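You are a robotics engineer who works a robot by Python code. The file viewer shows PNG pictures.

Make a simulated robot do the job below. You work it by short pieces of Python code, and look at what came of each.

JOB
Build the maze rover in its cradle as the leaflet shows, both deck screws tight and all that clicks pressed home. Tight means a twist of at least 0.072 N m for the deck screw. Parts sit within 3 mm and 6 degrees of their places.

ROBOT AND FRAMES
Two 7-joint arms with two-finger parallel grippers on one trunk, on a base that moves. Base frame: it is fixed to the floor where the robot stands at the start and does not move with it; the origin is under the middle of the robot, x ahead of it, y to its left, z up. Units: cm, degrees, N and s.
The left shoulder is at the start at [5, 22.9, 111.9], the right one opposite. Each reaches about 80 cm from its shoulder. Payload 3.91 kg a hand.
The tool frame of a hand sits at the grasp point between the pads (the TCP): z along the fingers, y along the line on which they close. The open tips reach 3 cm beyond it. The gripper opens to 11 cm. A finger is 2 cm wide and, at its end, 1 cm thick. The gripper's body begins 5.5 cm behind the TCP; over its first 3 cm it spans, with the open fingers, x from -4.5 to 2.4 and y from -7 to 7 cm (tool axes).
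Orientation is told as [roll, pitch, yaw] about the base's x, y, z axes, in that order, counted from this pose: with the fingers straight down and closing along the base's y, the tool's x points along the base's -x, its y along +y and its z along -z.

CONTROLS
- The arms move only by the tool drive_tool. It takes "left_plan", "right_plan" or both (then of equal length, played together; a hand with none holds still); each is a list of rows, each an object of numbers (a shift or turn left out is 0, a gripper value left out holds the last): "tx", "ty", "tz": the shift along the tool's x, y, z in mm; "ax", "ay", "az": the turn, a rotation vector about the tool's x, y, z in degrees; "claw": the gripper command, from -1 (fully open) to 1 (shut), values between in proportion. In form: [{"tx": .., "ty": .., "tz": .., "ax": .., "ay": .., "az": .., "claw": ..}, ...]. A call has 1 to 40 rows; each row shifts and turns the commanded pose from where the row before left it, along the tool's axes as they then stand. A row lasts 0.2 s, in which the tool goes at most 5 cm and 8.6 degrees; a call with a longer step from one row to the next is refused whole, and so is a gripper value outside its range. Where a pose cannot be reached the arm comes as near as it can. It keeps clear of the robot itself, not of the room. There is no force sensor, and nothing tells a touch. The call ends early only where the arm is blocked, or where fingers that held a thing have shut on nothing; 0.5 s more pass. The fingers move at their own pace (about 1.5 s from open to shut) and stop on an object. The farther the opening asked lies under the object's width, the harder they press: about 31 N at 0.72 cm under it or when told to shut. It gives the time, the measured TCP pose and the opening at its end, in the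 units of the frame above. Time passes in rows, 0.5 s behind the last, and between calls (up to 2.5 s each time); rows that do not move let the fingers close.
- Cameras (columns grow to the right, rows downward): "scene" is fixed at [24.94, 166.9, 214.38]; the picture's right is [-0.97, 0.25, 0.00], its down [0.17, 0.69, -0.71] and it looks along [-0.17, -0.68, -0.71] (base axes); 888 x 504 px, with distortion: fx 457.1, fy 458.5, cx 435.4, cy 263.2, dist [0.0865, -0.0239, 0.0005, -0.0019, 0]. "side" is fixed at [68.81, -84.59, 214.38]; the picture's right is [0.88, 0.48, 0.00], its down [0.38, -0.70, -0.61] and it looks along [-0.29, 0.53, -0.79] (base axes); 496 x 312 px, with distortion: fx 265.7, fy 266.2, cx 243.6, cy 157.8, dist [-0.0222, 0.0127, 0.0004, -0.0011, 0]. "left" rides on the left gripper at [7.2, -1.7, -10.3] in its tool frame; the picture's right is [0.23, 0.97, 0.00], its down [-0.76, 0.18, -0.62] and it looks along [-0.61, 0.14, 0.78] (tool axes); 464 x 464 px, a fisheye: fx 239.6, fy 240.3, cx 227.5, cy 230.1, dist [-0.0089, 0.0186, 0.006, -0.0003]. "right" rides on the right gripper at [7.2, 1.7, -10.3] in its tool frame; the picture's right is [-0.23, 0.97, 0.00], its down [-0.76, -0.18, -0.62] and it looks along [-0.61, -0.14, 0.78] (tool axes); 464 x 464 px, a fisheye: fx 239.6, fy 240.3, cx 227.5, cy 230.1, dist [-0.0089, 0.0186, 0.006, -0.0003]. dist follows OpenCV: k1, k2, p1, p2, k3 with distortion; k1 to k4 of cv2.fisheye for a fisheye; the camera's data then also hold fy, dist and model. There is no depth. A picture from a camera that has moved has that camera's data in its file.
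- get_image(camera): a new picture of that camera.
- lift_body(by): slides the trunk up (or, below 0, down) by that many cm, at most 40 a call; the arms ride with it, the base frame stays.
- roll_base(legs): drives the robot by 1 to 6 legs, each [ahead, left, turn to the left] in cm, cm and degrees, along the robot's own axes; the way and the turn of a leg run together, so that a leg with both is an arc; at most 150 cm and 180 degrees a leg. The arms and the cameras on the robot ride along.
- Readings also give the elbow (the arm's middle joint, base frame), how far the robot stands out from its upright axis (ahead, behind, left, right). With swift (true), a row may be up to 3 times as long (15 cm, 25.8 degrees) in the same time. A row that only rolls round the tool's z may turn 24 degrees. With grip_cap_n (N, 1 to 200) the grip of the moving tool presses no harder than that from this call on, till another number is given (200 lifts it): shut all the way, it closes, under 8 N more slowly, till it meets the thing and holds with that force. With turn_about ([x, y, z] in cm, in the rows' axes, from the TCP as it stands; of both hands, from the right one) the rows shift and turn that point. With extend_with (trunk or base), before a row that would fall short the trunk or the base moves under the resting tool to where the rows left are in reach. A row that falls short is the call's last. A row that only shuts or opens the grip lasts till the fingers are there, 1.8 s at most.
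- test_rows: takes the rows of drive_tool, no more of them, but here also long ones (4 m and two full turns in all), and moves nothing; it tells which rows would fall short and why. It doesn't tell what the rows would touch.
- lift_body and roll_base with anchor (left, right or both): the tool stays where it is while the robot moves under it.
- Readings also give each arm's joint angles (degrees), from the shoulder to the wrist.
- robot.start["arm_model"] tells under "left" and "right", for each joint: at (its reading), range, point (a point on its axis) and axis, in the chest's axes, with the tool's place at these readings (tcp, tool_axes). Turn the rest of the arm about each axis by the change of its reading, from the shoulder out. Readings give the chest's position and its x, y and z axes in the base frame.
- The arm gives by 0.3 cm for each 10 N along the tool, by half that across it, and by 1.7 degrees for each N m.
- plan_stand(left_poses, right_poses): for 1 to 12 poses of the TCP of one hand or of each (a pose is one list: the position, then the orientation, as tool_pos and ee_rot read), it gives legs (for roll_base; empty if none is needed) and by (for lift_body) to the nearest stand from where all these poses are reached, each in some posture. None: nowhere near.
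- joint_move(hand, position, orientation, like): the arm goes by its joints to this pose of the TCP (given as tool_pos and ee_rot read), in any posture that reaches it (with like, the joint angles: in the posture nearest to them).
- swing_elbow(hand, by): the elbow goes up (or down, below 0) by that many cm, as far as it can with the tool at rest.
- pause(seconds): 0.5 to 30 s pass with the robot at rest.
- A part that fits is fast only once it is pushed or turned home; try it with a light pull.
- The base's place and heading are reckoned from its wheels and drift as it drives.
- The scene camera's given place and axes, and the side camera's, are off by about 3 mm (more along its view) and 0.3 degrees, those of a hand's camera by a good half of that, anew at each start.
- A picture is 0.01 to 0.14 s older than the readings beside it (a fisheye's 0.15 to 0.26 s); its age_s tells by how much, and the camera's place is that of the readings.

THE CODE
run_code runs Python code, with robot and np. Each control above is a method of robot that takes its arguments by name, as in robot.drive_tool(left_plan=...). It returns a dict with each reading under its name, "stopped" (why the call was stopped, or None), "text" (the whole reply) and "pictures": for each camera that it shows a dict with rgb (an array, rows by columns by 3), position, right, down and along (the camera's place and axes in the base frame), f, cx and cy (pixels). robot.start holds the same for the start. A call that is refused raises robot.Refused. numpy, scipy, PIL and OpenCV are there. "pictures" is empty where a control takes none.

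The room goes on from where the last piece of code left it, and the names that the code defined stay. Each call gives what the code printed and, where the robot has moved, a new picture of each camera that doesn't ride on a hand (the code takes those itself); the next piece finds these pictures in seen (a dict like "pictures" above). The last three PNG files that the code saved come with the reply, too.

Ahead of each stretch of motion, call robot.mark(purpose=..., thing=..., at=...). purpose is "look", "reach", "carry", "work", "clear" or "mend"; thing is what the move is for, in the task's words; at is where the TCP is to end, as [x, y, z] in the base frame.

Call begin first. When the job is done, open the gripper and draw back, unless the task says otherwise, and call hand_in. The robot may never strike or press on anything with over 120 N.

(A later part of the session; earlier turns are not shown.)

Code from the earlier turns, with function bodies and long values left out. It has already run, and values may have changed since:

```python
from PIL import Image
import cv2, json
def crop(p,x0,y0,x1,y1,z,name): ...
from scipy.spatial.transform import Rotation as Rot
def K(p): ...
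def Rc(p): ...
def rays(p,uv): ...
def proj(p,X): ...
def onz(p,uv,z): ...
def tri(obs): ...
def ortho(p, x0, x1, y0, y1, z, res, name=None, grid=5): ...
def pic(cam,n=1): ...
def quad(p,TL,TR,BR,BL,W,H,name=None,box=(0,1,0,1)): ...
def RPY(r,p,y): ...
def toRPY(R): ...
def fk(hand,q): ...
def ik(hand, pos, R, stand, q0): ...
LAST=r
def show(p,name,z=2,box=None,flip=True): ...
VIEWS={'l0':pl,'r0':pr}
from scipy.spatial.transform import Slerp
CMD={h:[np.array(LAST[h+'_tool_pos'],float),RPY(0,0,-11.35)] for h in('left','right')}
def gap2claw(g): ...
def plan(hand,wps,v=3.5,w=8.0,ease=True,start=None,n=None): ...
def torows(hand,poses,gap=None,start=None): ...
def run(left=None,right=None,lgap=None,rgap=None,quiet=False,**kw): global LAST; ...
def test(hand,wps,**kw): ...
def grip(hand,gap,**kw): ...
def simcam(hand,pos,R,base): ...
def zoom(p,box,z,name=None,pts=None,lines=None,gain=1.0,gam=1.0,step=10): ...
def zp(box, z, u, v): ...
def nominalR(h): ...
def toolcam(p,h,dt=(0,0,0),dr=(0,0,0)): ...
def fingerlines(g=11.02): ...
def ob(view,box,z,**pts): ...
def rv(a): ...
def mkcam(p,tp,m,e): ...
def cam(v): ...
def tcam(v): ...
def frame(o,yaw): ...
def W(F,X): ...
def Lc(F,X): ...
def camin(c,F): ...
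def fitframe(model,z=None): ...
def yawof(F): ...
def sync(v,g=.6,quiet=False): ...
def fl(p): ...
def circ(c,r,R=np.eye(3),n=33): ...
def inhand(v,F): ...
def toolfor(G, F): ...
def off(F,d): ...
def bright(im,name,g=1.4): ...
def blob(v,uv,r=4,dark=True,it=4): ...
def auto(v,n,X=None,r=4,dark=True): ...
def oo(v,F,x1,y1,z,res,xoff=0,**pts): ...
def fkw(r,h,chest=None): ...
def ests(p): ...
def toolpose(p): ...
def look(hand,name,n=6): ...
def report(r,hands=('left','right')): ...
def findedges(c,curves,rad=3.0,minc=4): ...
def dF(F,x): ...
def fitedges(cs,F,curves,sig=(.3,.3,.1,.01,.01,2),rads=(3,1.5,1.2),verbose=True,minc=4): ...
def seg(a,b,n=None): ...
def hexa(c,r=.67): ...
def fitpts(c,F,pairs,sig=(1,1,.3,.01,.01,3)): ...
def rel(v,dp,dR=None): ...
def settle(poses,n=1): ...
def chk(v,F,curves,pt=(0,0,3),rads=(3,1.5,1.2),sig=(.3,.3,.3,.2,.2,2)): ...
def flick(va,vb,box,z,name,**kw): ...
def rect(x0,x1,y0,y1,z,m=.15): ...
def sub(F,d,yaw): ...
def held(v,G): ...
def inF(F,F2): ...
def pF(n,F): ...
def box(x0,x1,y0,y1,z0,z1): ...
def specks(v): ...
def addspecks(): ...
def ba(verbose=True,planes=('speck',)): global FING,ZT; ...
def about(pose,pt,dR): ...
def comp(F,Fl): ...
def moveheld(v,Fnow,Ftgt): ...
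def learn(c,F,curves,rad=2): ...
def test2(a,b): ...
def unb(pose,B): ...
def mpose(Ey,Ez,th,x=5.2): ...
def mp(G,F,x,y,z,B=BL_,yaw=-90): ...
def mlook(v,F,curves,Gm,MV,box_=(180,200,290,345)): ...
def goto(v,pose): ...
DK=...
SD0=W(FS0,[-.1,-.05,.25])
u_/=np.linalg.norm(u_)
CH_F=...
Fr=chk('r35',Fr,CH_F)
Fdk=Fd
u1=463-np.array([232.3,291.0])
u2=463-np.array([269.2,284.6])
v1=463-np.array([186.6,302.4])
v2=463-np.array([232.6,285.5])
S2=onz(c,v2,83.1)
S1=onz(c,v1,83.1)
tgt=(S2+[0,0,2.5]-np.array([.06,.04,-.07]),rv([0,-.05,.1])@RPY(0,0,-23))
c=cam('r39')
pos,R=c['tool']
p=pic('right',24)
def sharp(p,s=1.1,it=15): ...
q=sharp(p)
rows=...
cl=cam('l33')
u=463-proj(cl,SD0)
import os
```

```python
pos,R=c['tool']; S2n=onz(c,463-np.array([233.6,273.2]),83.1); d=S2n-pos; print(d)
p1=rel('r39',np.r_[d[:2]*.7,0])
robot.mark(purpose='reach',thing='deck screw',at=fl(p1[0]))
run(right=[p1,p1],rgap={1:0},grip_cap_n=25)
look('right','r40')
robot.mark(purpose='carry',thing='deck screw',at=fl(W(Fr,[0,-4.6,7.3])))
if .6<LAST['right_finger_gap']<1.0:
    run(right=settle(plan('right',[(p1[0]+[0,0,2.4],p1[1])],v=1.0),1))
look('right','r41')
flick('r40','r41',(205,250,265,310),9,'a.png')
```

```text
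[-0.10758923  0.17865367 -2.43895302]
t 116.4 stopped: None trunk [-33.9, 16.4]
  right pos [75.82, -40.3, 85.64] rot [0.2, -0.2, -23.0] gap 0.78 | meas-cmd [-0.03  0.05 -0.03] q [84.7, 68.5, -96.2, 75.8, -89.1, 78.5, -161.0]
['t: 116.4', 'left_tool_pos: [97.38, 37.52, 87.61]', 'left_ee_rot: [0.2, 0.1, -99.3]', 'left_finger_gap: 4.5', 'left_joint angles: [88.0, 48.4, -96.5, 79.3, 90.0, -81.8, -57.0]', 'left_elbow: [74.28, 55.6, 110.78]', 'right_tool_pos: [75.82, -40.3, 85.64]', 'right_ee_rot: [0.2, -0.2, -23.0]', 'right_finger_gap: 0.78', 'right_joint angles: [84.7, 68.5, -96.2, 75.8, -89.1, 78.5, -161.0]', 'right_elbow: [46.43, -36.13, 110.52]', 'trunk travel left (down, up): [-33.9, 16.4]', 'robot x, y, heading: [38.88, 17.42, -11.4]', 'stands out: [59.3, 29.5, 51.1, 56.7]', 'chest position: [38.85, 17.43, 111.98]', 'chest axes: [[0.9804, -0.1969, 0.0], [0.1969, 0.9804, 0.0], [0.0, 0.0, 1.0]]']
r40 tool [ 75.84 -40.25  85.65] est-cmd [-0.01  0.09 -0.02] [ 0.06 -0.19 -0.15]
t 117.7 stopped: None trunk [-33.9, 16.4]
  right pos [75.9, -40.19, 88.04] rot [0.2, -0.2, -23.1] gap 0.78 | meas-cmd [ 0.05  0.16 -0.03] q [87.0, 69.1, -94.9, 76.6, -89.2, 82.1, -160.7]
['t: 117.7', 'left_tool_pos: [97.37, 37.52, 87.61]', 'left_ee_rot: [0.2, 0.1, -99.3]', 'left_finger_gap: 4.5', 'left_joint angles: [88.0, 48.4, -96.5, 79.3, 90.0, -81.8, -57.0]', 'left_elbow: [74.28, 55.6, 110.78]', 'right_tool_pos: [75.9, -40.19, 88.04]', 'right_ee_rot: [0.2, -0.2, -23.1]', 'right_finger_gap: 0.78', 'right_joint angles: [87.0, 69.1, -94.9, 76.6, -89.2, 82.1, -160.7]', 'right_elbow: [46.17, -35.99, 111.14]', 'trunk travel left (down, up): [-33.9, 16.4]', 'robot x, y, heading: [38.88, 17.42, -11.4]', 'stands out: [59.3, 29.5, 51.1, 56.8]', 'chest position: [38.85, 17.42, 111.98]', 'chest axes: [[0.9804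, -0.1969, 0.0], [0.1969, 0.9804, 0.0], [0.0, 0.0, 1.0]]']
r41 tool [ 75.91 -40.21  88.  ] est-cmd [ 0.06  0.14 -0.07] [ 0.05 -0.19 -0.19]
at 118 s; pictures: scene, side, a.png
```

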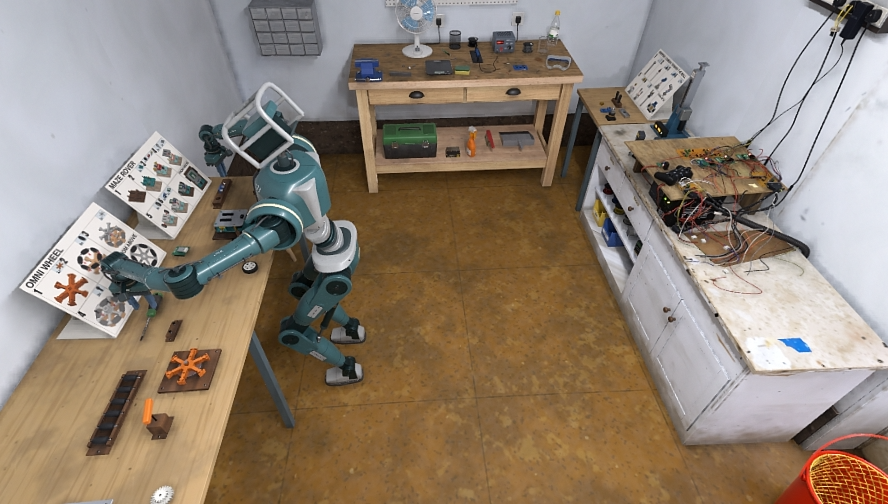

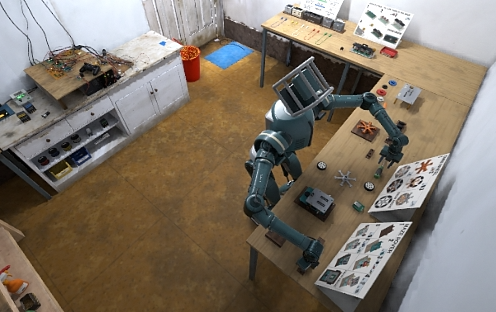

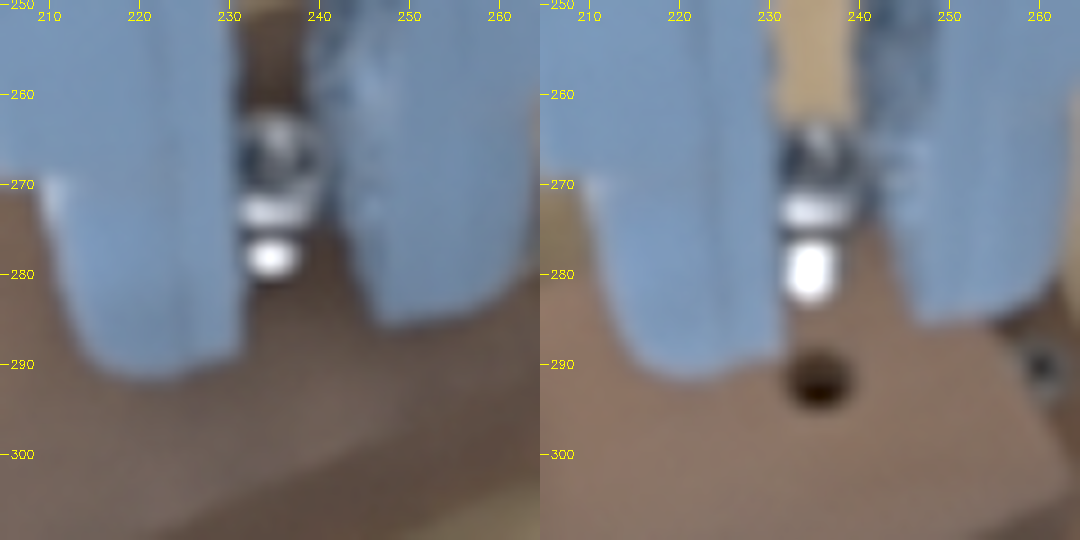

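```python
def RH(h):
    z=np.array([np.cos(np.radians(h)),np.sin(np.radians(h)),0]); x=np.array([0,0,-1.]); return np.c_[x,np.cross(z,x),z]
pL,RL=CMD['left']
HL=W(Fr,[0,4.6,3.1]); HR=W(Fr,[0,-4.6,3.1]); print(HL,HR)
def dpose(tip,h): R=RH(h); return (tip-R@np.array([11.7,0,2.3]),R)
for Hh in(HL,HR):
  for hs in([-99,-80,-60,-40,-20,0,20],[-99,-110,-120,-130,-140,-150,-160]):
    print(hs); test('left',[(pL+[-8,-5,14],RL),(np.array([78,20,101.]),RH(-99))]+[dpose(Hh,h) for h in hs])
print([ (j['range']) for j in robot.start['arm_model']['left']['joints']] if 'joints' in robot.start['arm_model']['left'] else robot.start['arm_model']['left'])
```

```text
[69.6038048   0.32085704 86.70128225] [67.70107429 -8.68017993 86.67045926]
[-99, -80, -60, -40, -20, 0, 20]
left hand would fall short: row 6, 7, 8, 9 (row 6: the arm would meet the robot's body; short by 0.3 cm and 7.0 degrees; no clear posture reaches the last pose from here; it does with the base -14.1 cm ahead and -14.1 to the left; it does with the tool turned by [7.0, -20.0, -21.0] degrees about the base axes; with extend_with the robot looks for a place from which the rows are in reach)
[-99, -110, -120, -130, -140, -150, -160]
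every row is in reach
[-99, -80, -60, -40, -20, 0, 20]
left hand would fall short: row 6, 7, 8, 9 (row 6: the arm would meet the robot's body; short by 0.3 cm and 8.0 degrees; no clear posture reaches the last pose from here; it does with the base -14.1 cm ahead and -14.1 to the left; with extend_with the robot looks for a place from which the rows are in reach)
[-99, -110, -120, -130, -140, -150, -160]
every row is in reach
{'at': [123.76, 39.03, -84.33, 112.84, 125.48, -103.21, 79.39], 'range': [[-66.0, 170.0], [-23.0, 147.0], [-147.0, 147.0], [2.0, 144.0], [-164.0, 164.0], [-115.0, 115.0], [-172.0, 172.0]], 'point': [[5.0, 16.46, 0.0], [5.0, 22.9, 0.0], [11.01, 28.76, 4.01], [25.95, 40.87, 14.24], [29.22, 32.25, 17.57], [32.87, 12.73, 22.24], [32.87, 12.73, 16.74]], 'axis': [[0.0, -1.0, 0.0], [-0.5556, 0.0, 0.8314], [-0.6459, -0.6297, -0.4316], [0.6046, -0.0767, -0.7928], [-0.1789, 0.9568, -0.229], [-0.983, -0.1837, 0.0002], [0.0001, 0.0005, 1.0]], 'slides': [False, False, False, False, False, False, False], 'tcp': [32.87, 12.72, 3.24], 'tool_axes': [[-1.0, 0.0004, 0.0001], [0.0004, 1.0, -0.0005], [-0.0001, -0.0005, -1.0]]}
at 118 s; pictures: scene, side
```

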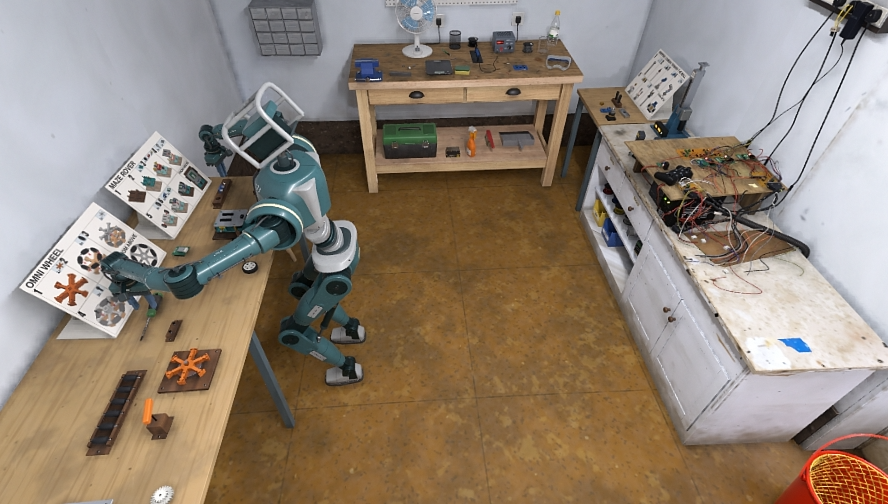

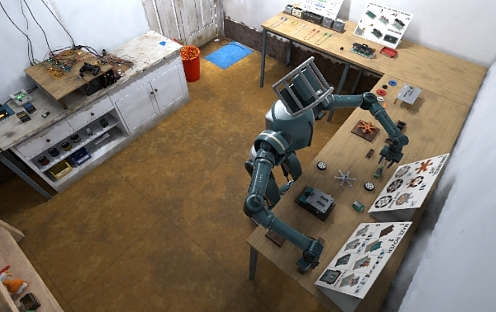

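```python
def report(r,hands=('left','right')):
    print('t',r['t'],'stopped:',r['stopped'],'trunk',r['trunk travel left (down, up)'])
    for h in hands:
        print(' ',h,'pos',r[h+'_tool_pos'],'rot',r[h+'_ee_rot'],'gap',r[h+'_finger_gap'],'| meas-cmd',np.round(np.array(r[h+'_tool_pos'])-CMD[h][0],2),'q',r[h+'_joint angles'])
    ex=[l for l in r['text'].split('\n') if l.split(':')[0] not in robot.start and 'joints allow' not in l]
    if ex: print(ex)
look('left','l34',12); cl=cam('l34')
def axframe(tip,u):
    z=np.array(u,float)/np.linalg.norm(u); x=np.cross([0,0,1.],z) if abs(z[2])<.9 else np.cross([0,1.,0],z); x/=np.linalg.norm(x); return (np.array(tip,float),np.c_[x,np.cross(z,x),z])
def sil(c,F,prof):
    out=[[],[]]
    for s_,r_ in prof:
        X=W(F,[0,0,s_]); n=np.cross(F[1][:,2],X-c['position']); n/=np.linalg.norm(n); out[0].append(X+r_*n); out[1].append(X-r_*n)
    return [np.array(o) for o in out]
Fs=axframe(SD0,u_)
L=[W(Fs,circ([0,0,s_],r_)) for s_,r_ in((10.3,1.25),(11.5,1.2),(12.8,1.2),(16,1.6),(19,1.55))]+sil(cl,Fs,[(0,0),(.6,.3),(10.3,.3)])
Image.fromarray(np.hstack([zoom(cl,(170,190,300,460),4,gam=.9,gain=1.1),zoom(cl,(170,190,300,460),4,lines=L,gam=.9,gain=1.1)])).save('a.png')
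Image.fromarray(np.hstack([zoom(cl,(205,255,275,320),8,gam=.9,gain=1.1),zoom(sharp(cl,.8,8),(190,418,216,450.5),16,gam=.7,gain=1.3)[:512].repeat(1,0).tolist() and cv2.resize(zoom(sharp(cl,.8,8),(190,418,216,450),16,gam=.7,gain=1.3),(422,520))])).save('b.png')
```

```text
l34 tool [97.53 37.53 87.65] est-cmd [ 0.13  0.05 -0.  ] [ 0.06 -0.18 -0.13]
at 118 s; pictures: a.png, b.png
```

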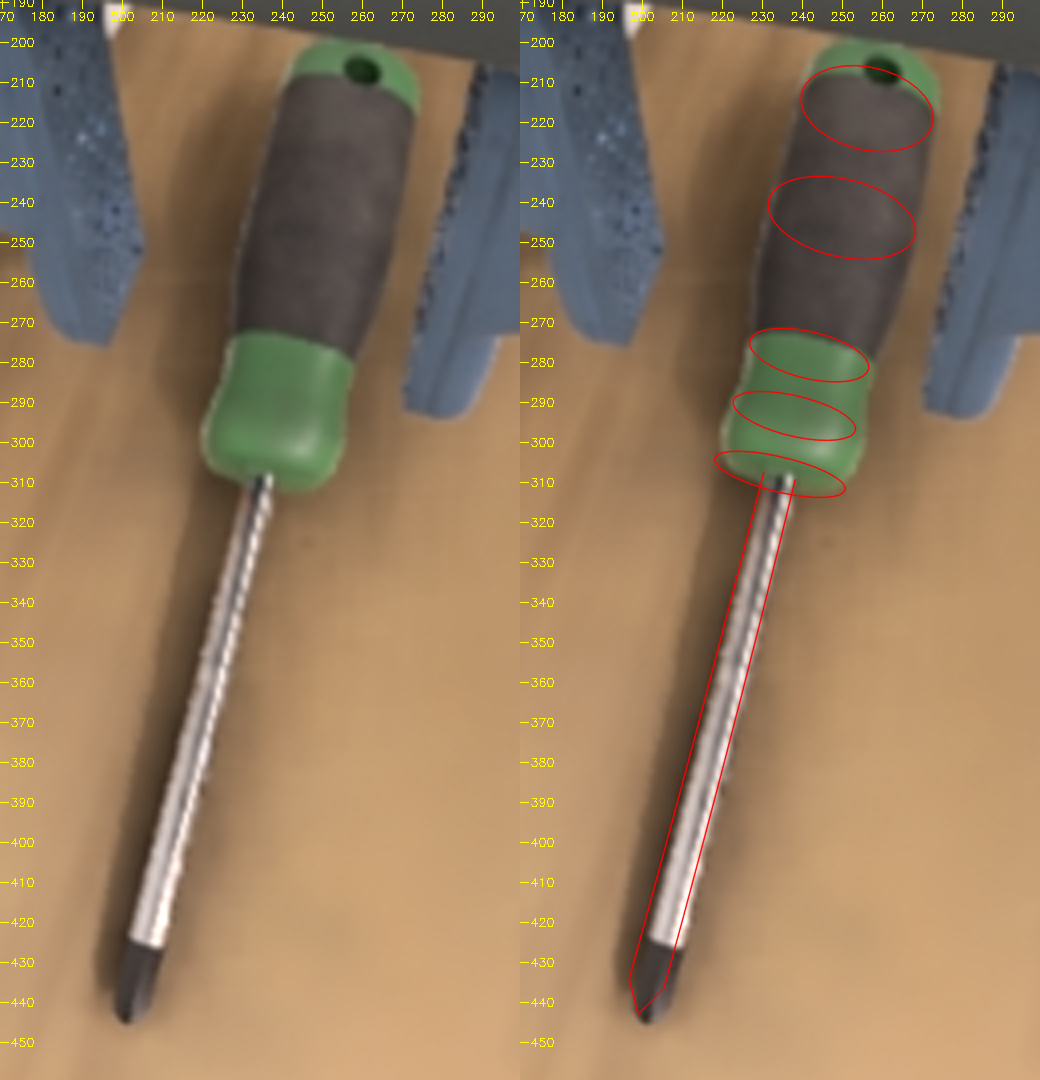

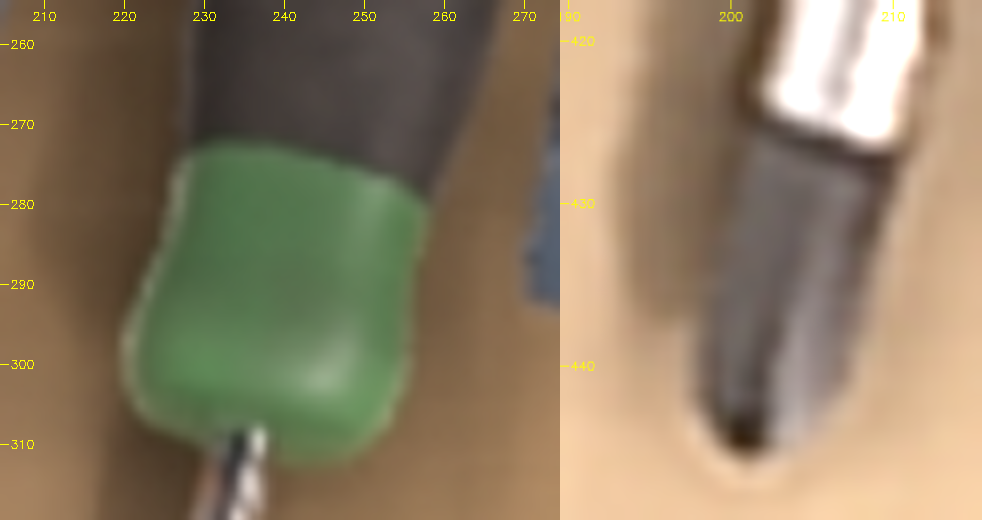

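```python
tipS=onz(cl,463-np.array([200.8,445.5]),80.25); colS=onz(cl,463-np.array([242.6,279]),81.25); butS=onz(cl,463-np.array([257.5,217]),81.73)
uS=(butS-tipS)/np.linalg.norm(butS-tipS); print(tipS,colS,butS,uS,np.cross(colS-tipS,uS))
x=-uS; y=np.cross([0,0,-1.],x); y/=np.linalg.norm(y); RS=np.c_[x,y,np.cross(x,y)]
pS=tipS+11.9*uS-2.05*RS[:,2]; print(pS,toRPY(RS))
SDgrasp=(pS+[-.05,-.03,.13],RS)
pr,Rr=CMD['right']
tr=(HR+[0,0,5.5],RPY(0,0,45))
PR=settle(plan('right',[(np.array([73.5,-32,92.5]),RPY(0,0,-10)),(np.array([69.5,-16,93.3]),RPY(0,0,28)),tr],v=4),2)
PL=settle(plan('left',[SDgrasp],v=1.2),1); k=len(PL); print(len(PR),k)
if test2(PL,PR):
    robot.mark(purpose='carry',thing='deck screw',at=fl(HR+[0,0,3.6]))
    run(left=PL,right=PR,lgap={k:0},grip_cap_n=200)
    look('right','r42'); look('left','l35'); c=cam('r42')
    zoom(c,(60,160,400,464),3,'a.png',lines={0:[W(Fr,x) for x in CH_F],1:[W(Fdk,x) for x in DK]},gam=.8,gain=1.1)
    zoom(cam('l35'),(100,160,400,464),3,'b.png',gam=.8,gain=1.1)
```

```text
[99.10612293 48.95802422 80.25      ] [97.11893219 36.22742252 81.25      ] [96.07486053 30.05828156 81.73      ] [-0.15789127 -0.98444275  0.07708969] [ 0.00304463 -0.00469935 -0.0537753 ]
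[97.25224351 37.39919513 83.21126682] [  0.          -4.42130034 -99.11186422]
13 7
every row is in reach
t 120.5 stopped: None trunk [-33.9, 16.4]
  left pos [97.39, 37.4, 83.5] rot [-0.1, -4.4, -99.3] gap 2.67 | meas-cmd [0.19 0.03 0.16] q [82.6, 48.8, -95.5, 77.0, 91.6, -75.9, -60.2]
  right pos [67.79, -8.61, 92.29] rot [0.1, -0.1, 44.9] gap 0.78 | meas-cmd [0.09 0.07 0.12] q [93.7, 57.6, -95.1, 131.3, -89.7, 87.1, -162.5]
r42 tool [67.85 -8.62 92.29] est-cmd [0.15 0.06 0.12] [ 0.18  0.05 -0.18]
l35 tool [97.41 37.42 83.51] est-cmd [0.21 0.05 0.17] [ 0.02  0.01 -0.27]
at 121 s; pictures: scene, side, a.png, b.png
```

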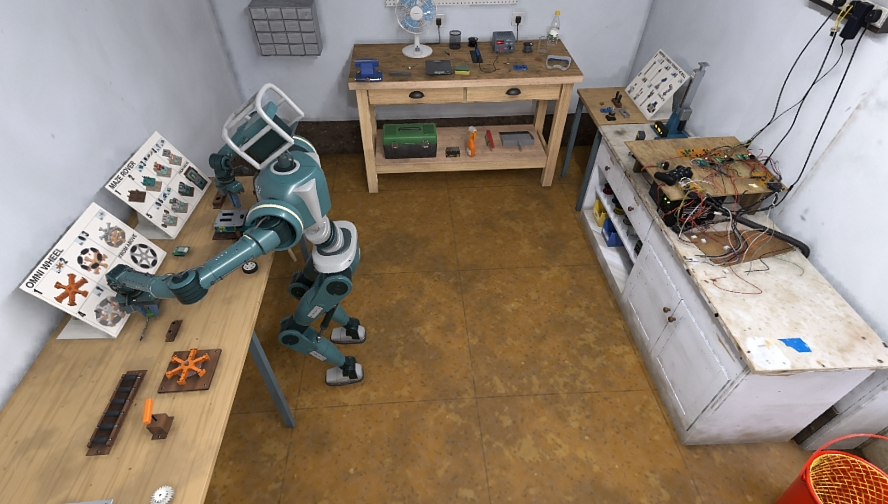

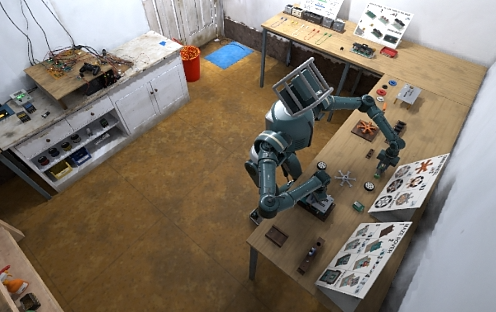

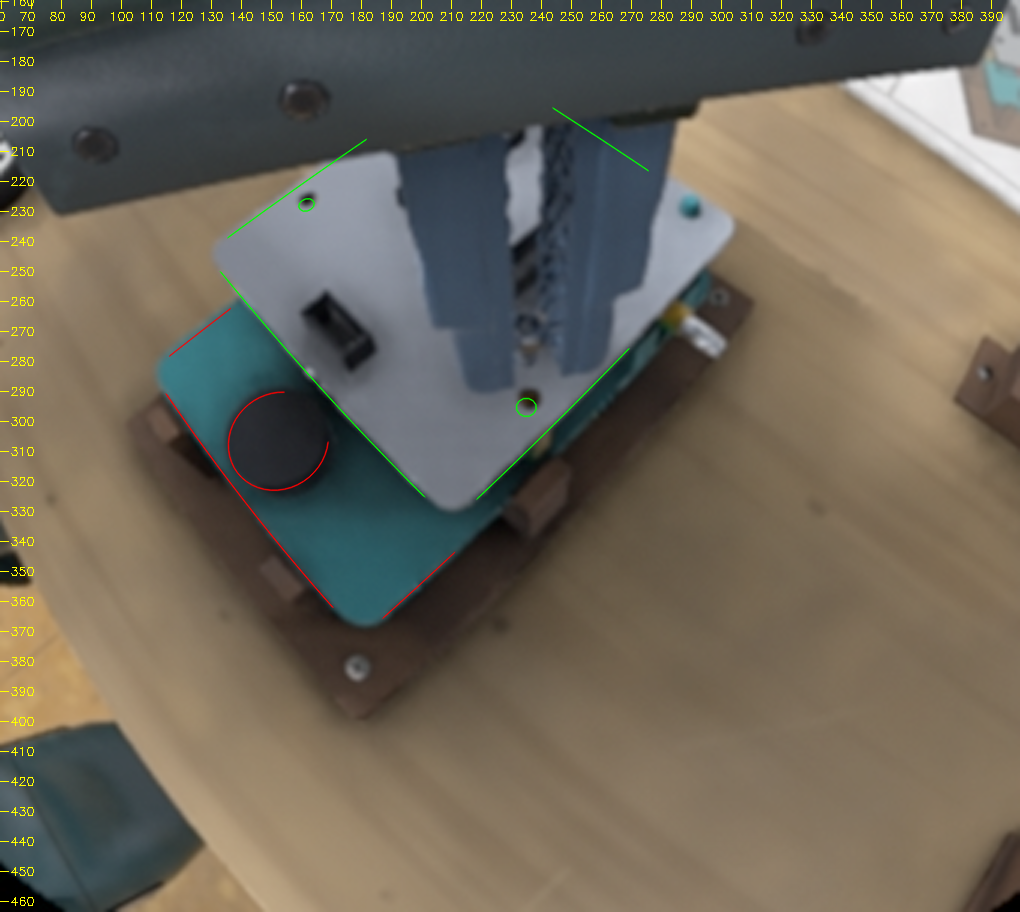

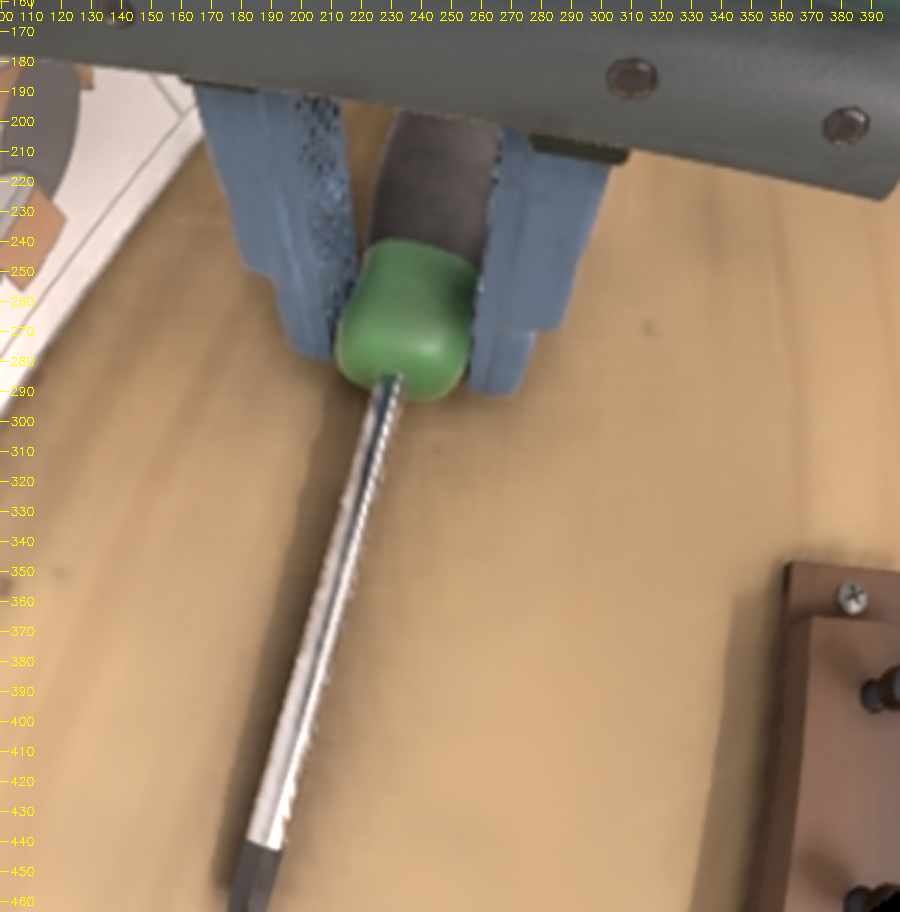

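```python
a,b=cam('l34'),cam('l35')
for p_,q_ in(((246,325),(246,309.5)),((304,290),(315.5,269)),((135,364),(119,350.5))):
    p_=blob('l34',463-np.array(p_),5); q_=blob('l35',463-np.array(q_),5)
    print(tri([(a,p_),(b,q_)]),onz(a,p_,80).round(2),onz(b,q_,80).round(2))
print('shaft root',tri([(a,463-np.array([234.2,308])),(b,463-np.array([229,285.3]))]))
Fs=axframe(tipS,uS)
L=lambda c:[W(Fs,circ([0,0,s_],r_)) for s_,r_ in((11.1,1.33),(12.2,1.15),(12.95,1.2),(16,1.6),(19,1.55))]+sil(c,Fs,[(0,0),(.6,.3),(10.45,.3)])
Image.fromarray(np.hstack([zoom(c_,(160,190,300,470),3.8,lines=L(c_),gam=.9,gain=1.1) for c_ in(a,b)])).save('a.png')
pF('driver in hand',inhand('l35',Fs))
```

```text
(array([96.89911276, 38.28860624, 77.56219383]), [array([-2.9, -1. ]), array([3.6, 1.2])]) [97.14 39.01 80.  ] [96.7  39.49 80.  ]
(array([92.08119839, 36.66165055, 80.55859775]), [array([-0.1, -0. ]), array([0.1, 0. ])]) [91.93 36.4  80.  ] [91.86 36.27 80.  ]
(array([103.90827115,  43.54398332,  80.77913491]), [array([-7.3,  2. ]), array([ 9.6, -1.9])]) [104.79  43.76  80.  ] [103.74  43.16  80.  ]
shaft root (array([97.63201775, 38.86970296, 81.69901913]), [array([ 0.6, -0. ]), array([-0.8,  0. ])])
driver in hand [11.88 -0.21  2.36] [-90.02   0.04  89.73]
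at 121 s; pictures: a.png
```

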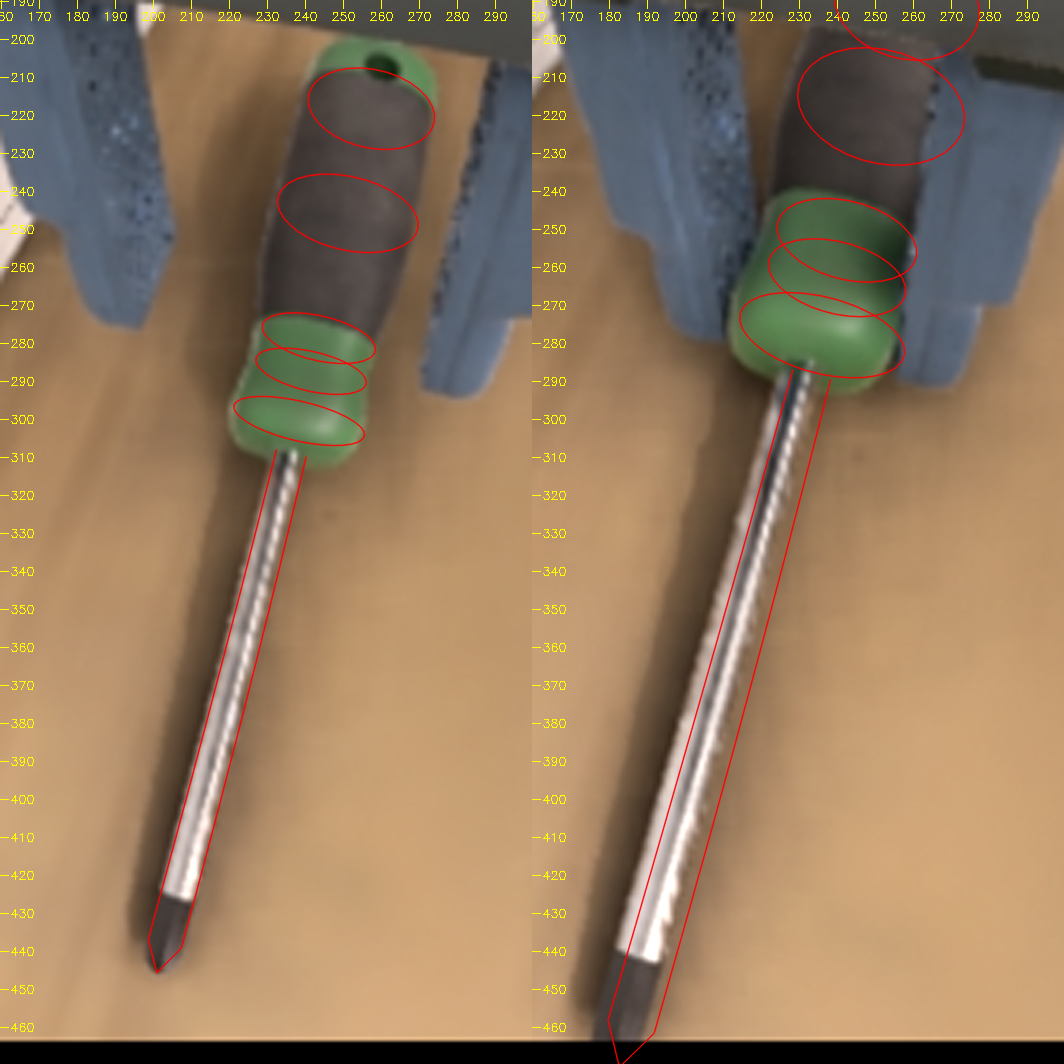

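```python
SDpose=cam('l35')['tool']
pL,RL=CMD['left']; Rw=RH(-100); pw=np.array([71.3,6.5,98])-2.1*Rw[:,2]
mid=Slerp([0,1],Rot.from_matrix([RL,Rw]))
PL=settle(plan('left',[(pL+[-.3,0,3.5],RL),(np.array([92,33,94.]),mid(.2).as_matrix()),(np.array([80,20,100.]),mid(.68).as_matrix()),(pw,Rw)],v=3.5),3)
print(len(PL),min((p+R@[12,0,2.1])[2] for p,R in PL[4:]))
if test2(PL,[tuple(CMD['right'])]):
    robot.mark(purpose='carry',thing='screwdriver',at=fl(pw))
    run(left=PL)
    look('left','l36',10); look('right','r43',10); cl=cam('l36')
    zoom(cl,(0,0,464,464),2.2,'a.png',gam=.8,gain=1.1)
    u=463-proj(cl,HR); zoom(cl,(u[0]-50,u[1]-45,u[0]+50,u[1]+35),10,'b.png',gam=.8,gain=1.1)
```

```text
18 86.0
every row is in reach
t 124.2 stopped: None trunk [-33.9, 16.4]
  left pos [71.58, 8.68, 97.9] rot [51.3, -90.0, -151.1] gap 2.67 | meas-cmd [-0.08  0.11 -0.1 ] q [46.8, 47.8, -70.8, 124.1, 138.2, -18.4, -78.8]
l36 tool [71.59  8.69 97.89] est-cmd [-0.08  0.12 -0.11] [ 0.05 -0.08  0.17]
r43 tool [67.87 -8.62 92.14] est-cmd [ 0.17  0.06 -0.03] [ 0.21  0.08 -0.25]
at 124 s; pictures: scene, side, a.png, b.png
```

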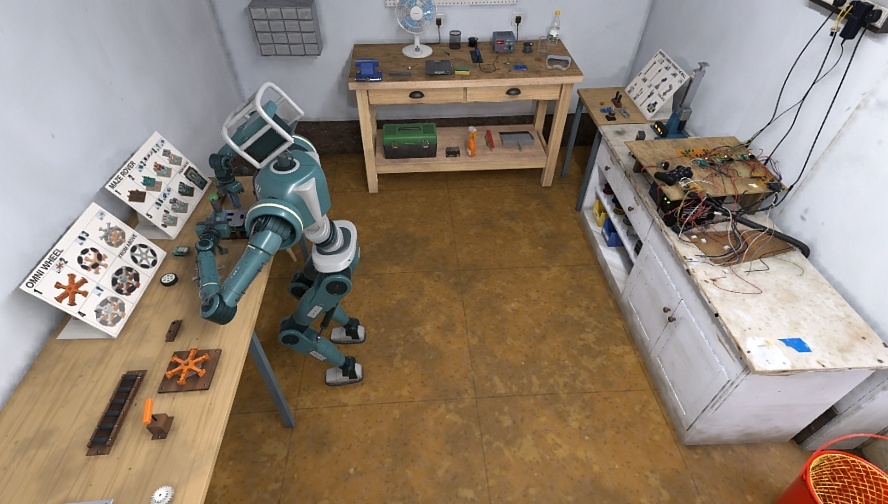

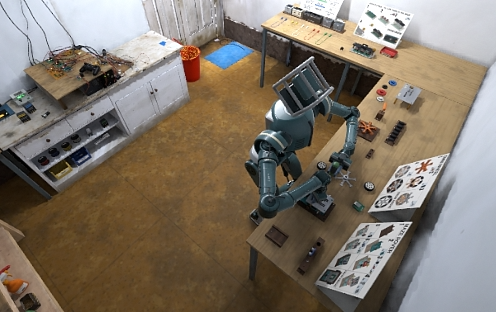

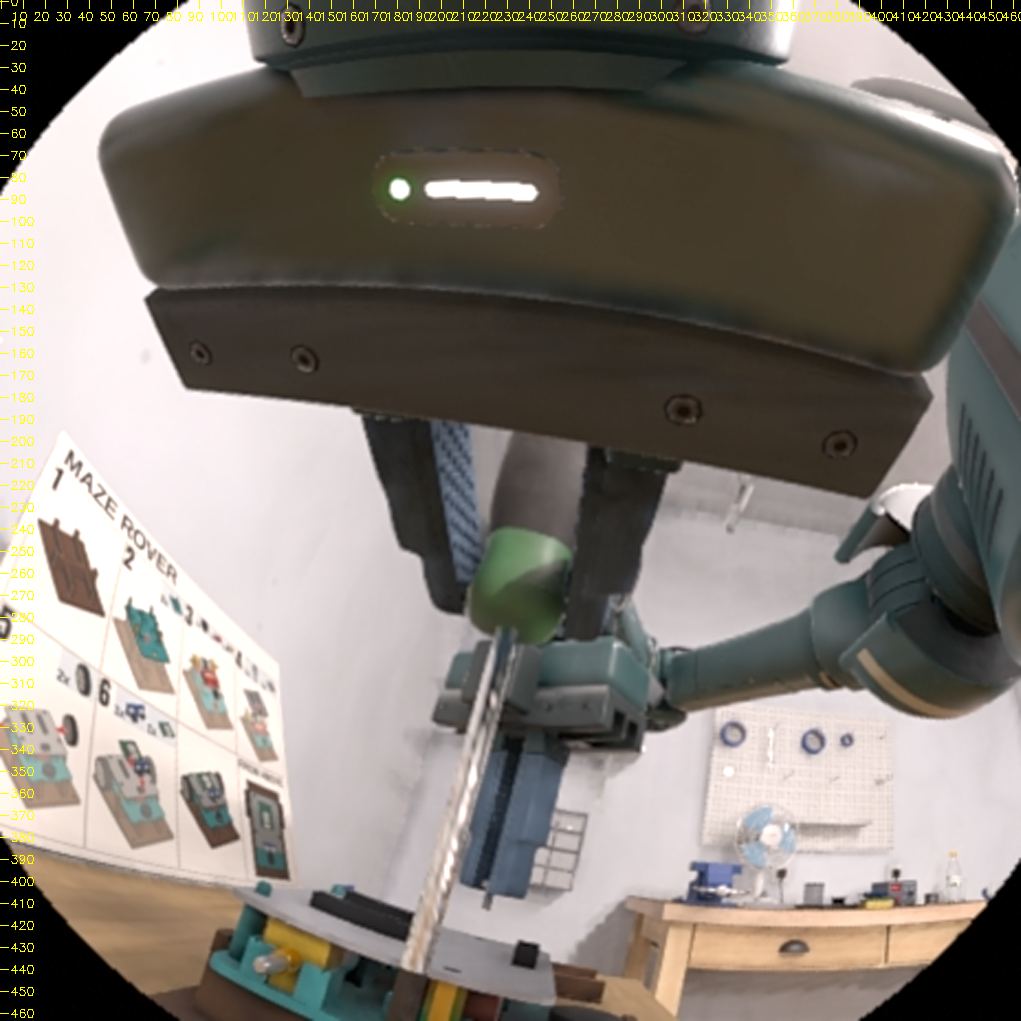

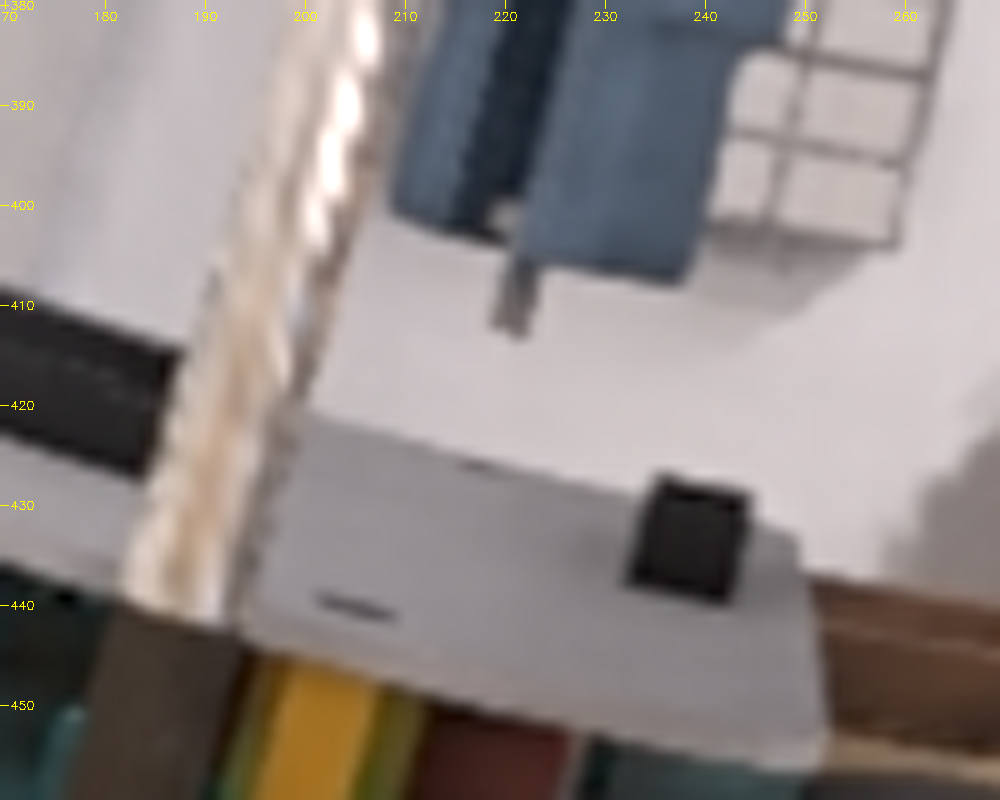

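```python
c=cam('r43'); cl=cam('l36')
N=lambda u,v:463-np.array([u,v],float)
pos,R=c['tool']
Image.fromarray(np.hstack([zoom(c,(220,255,250,305),16,gam=.7,gain=1.4,step=5),zoom(cl,(203,390,238,440),16,gam=.8,gain=1.1,step=5)])).save('a.png')
hr=blob('r43',N(235.3,292),5.5); print(463-hr); print(tri([(c,hr),(cl,N(217.2,426.1))]))
hl=blob('r43',N(162,226),4.5); print(463-hl); print(tri([(c,hl),(cl,N(205,440.2))]))
print('tip',tri([(c,N(234.5,280.3)),(cl,N(220.3,412.8))]))
g=cl['rgb'][::-1,::-1].astype(float).mean(2)
for v in range(406,415):
    w=np.clip(np.median(g[v,212:217])-g[v,216:227],0,None); print(v,round((w*np.arange(216,227)).sum()/w.sum(),2),round(w.sum()))
print('axis',(463-proj(cl,np.array([pos+R@[0,0,z] for z in(2.2,2.5,3,3.5,4,5.4)]))).round(2))
```

```text
[235.99864488 292.76497942]
(array([67.88124339, -8.68512482, 86.52702113]), [array([-0.4,  0.5]), array([-0.3, -0.2])])
[162.20906362 226.91619613]
(array([69.71571138,  0.36882177, 86.57865034]), [array([-0.1,  0.1]), array([-0.1, -0.1])])
tip (array([67.98098947, -8.49241058, 88.13050417]), [array([-0.2,  0.2]), array([-0.2, -0.1])])
406 223.08 520
407 221.92 403
408 221.5 379
409 221.4 379
410 221.15 381
411 220.82 355
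412 220.65 319
413 221.27 170
414 222.33 38
axis [[225.38 397.82]
 [224.72 400.34]
 [223.62 404.53]
 [222.51 408.73]
 [221.4  412.94]
 [218.25 424.68]]
at 124 s; pictures: a.png
```

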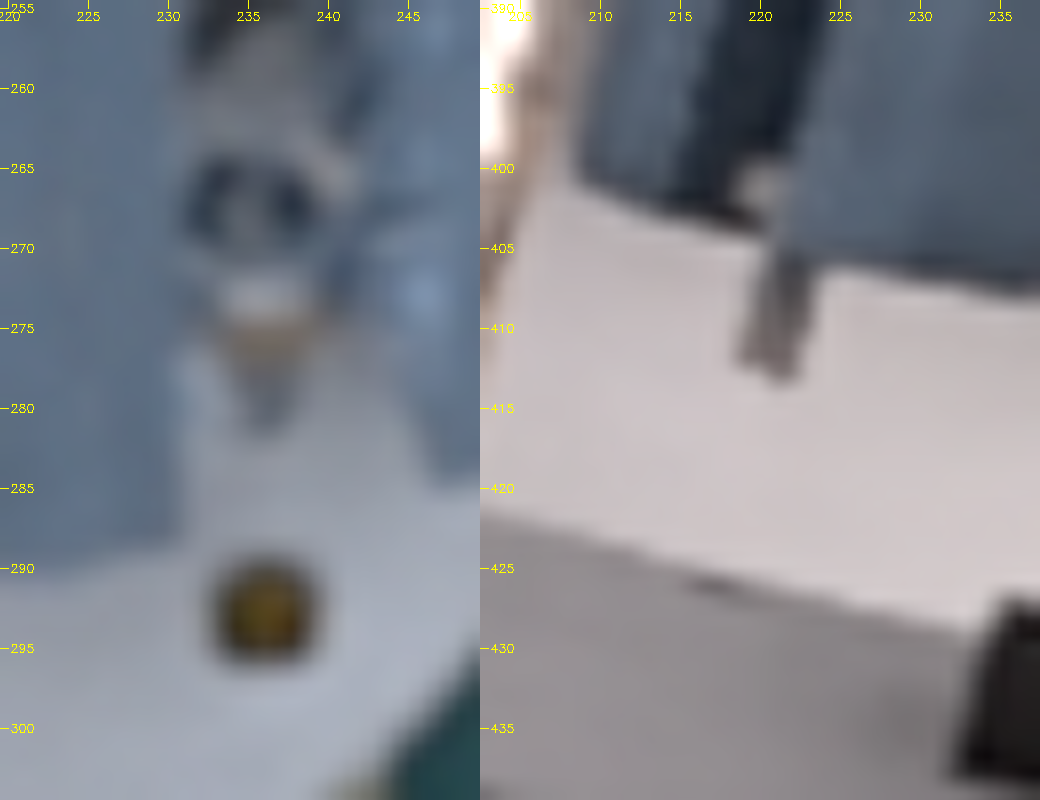

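```python
Hh=tri([(c,hr),(cl,N(217.2,426.1))])[0]; Tp=tri([(c,N(235.4,279.9)),(cl,N(220.45,412.8))])[0]
TIP=R.T@(Tp-pos); print('tip-hole',(Tp-Hh).round(2),'in tool',TIP.round(2))
p1=rel('r43',np.r_[(Hh-Tp)[:2],-1.35])
robot.mark(purpose='carry',thing='deck screw',at=fl(p1[0]-[0,0,.7]))
run(right=settle(plan('right',[p1],v=1),2))
def both(a,b,box_r=(220,255,250,305),box_l=(203,390,238,440)):
    global c,cl
    look('right',a,10); look('left',b,10); c=cam(a); cl=cam(b)
    Image.fromarray(np.hstack([zoom(c,box_r,16,gam=.7,gain=1.4,step=5),zoom(cl,box_l,16,gam=.8,gain=1.1,step=5)])).save('a.png')
both('r44','l37')
```

```text
tip-hole [0.11 0.15 1.62] in tool [-0.14 -0.04  4.  ]
t 125.4 stopped: None trunk [-33.9, 16.4]
  right pos [67.76, -8.57, 90.67] rot [0.1, -0.1, 44.8] gap 0.78 | meas-cmd [ 0.17  0.26 -0.15] q [91.4, 57.7, -96.5, 131.3, -92.8, 85.3, -162.5]
r44 tool [67.82 -8.59 90.67] est-cmd [ 0.23  0.24 -0.15] [ 0.21  0.05 -0.21]
l37 tool [71.59  8.69 97.89] est-cmd [-0.07  0.12 -0.11] [ 0.09 -0.1   0.1 ]
at 125 s; pictures: scene, side, a.png
```

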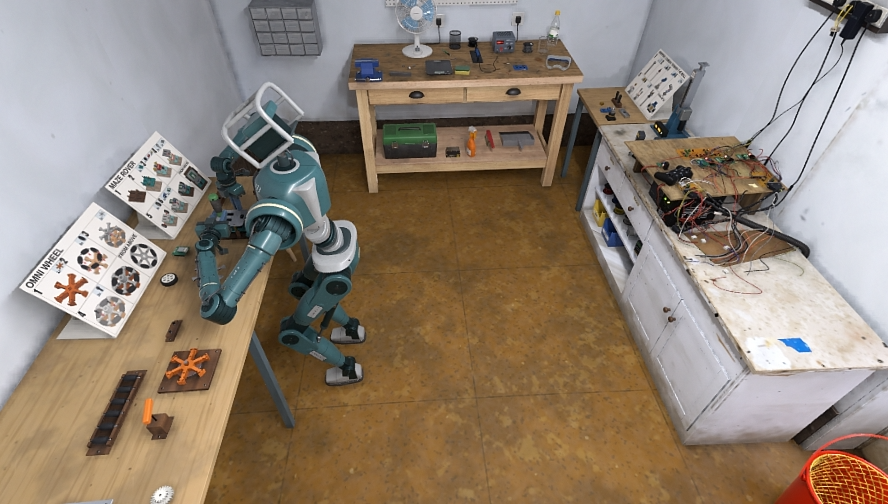

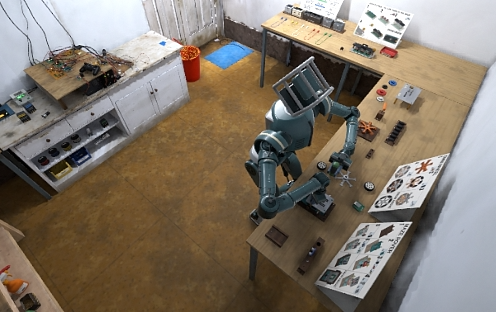

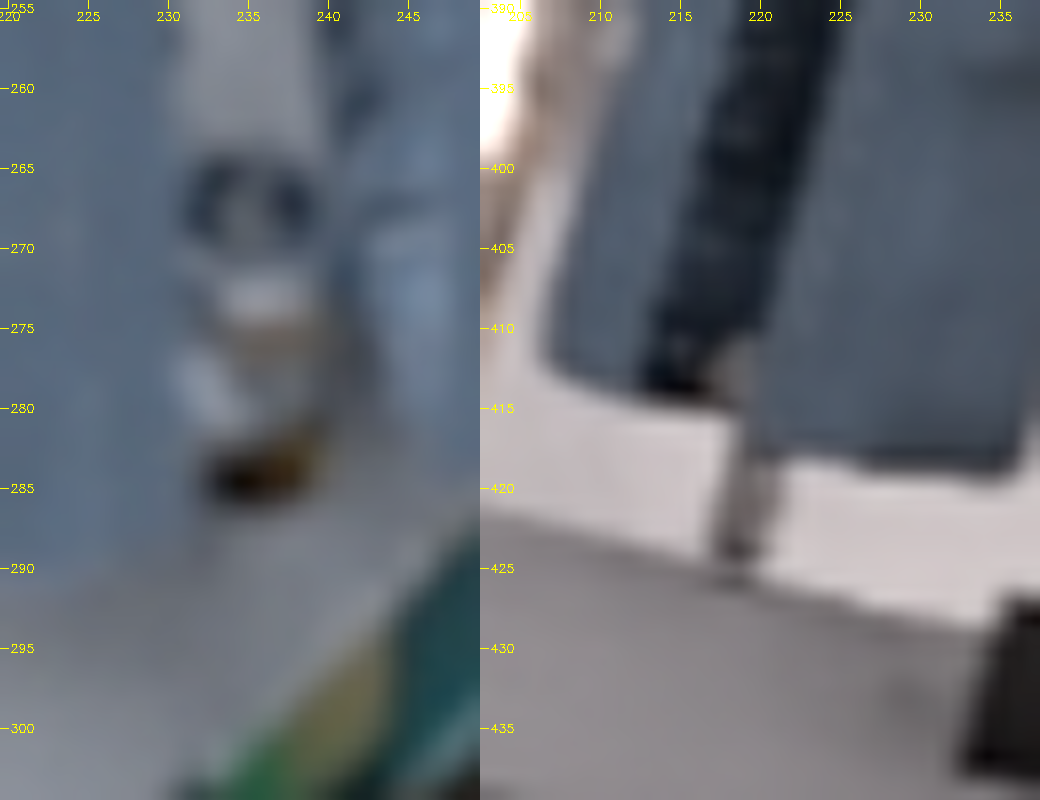

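```python
p1=rel('r44',[-.02,-.11,0]); p2=rel('r44',[-.02,-.11,-.35])
run(right=[p1,p1,p2,p2,p2])
both('r45','l38')
```

```text
t 126.5 stopped: None trunk [-33.9, 16.4]
  right pos [67.76, -8.66, 90.34] rot [0.1, -0.1, 44.8] gap 0.78 | meas-cmd [ 0.19  0.28 -0.13] q [91.0, 57.9, -96.8, 131.3, -93.4, 85.0, -162.6]
r45 tool [67.81 -8.74 90.34] est-cmd [ 0.24  0.2  -0.13] [ 0.21  0.01 -0.24]
l38 tool [71.59  8.69 97.89] est-cmd [-0.08  0.12 -0.11] [ 0.11 -0.12  0.13]
at 127 s; pictures: scene, side, a.png
```

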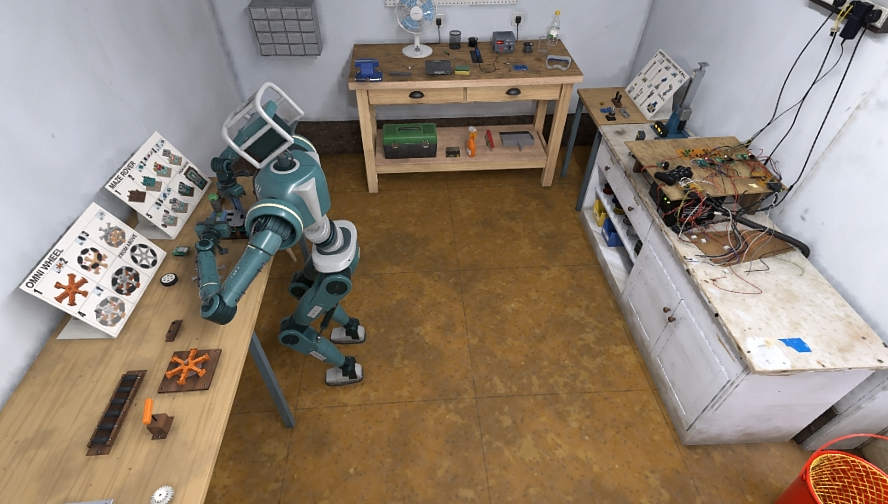

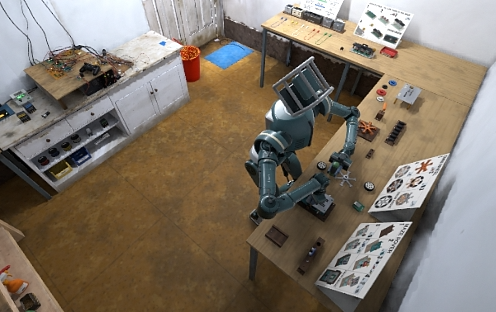

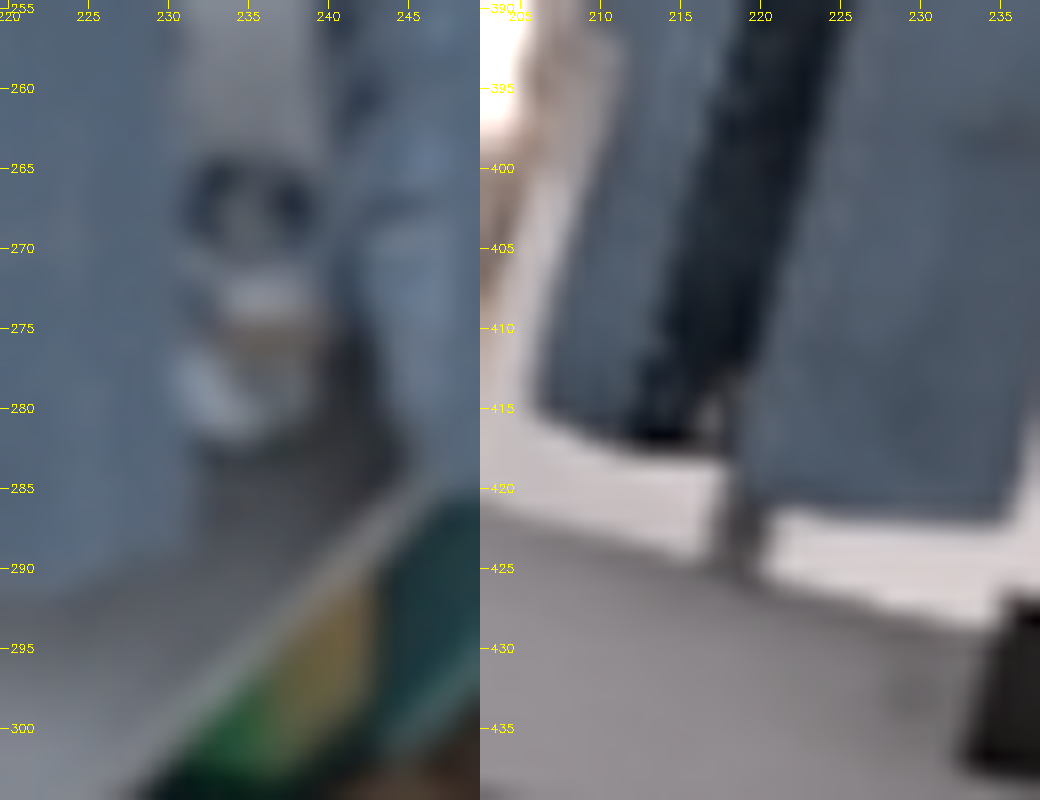

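```python
p2=rel('r45',[0,0,-.35])
robot.mark(purpose='work',thing='deck screw',at=fl(p2[0]))
run(right=[p2,p2,p2])
both('r46','l39')
print(len(DK),[ (x[0].round(2),x[-1].round(2)) for x in DK])
flick('r45','r46',(100,190,330,420),2.4,'b.png')
```

```text
t 127.2 stopped: None trunk [-33.9, 16.4]
  right pos [67.81, -8.7, 90.17] rot [0.1, -0.1, 44.8] gap 0.78 | meas-cmd [0.24 0.24 0.05] q [90.6, 57.9, -97.0, 131.2, -93.9, 84.7, -162.6]
r46 tool [67.83 -8.78 90.1 ] est-cmd [ 0.26  0.16 -0.03] [ 0.21  0.07 -0.26]
l39 tool [71.59  8.69 97.89] est-cmd [-0.08  0.12 -0.11] [ 0.11 -0.13  0.17]
6 [(array([0.24, 4.6 , 0.  ]), array([0.24, 4.6 , 0.  ])), (array([ 0.24, -4.6 ,  0.  ]), array([ 0.24, -4.6 ,  0.  ])), (array([-3.33, -4.5 ,  0.  ]), array([-3.33,  4.5 ,  0.  ])), (array([-2.5,  5.4,  0. ]), array([3. , 5.4, 0. ])), (array([-2.5, -5.4,  0. ]), array([ 3. , -5.4,  0. ])), (array([ 8.2, -2. ,  0. ]), array([8.2, 2. , 0. ]))]
at 127 s; pictures: scene, side, a.png, b.png
```

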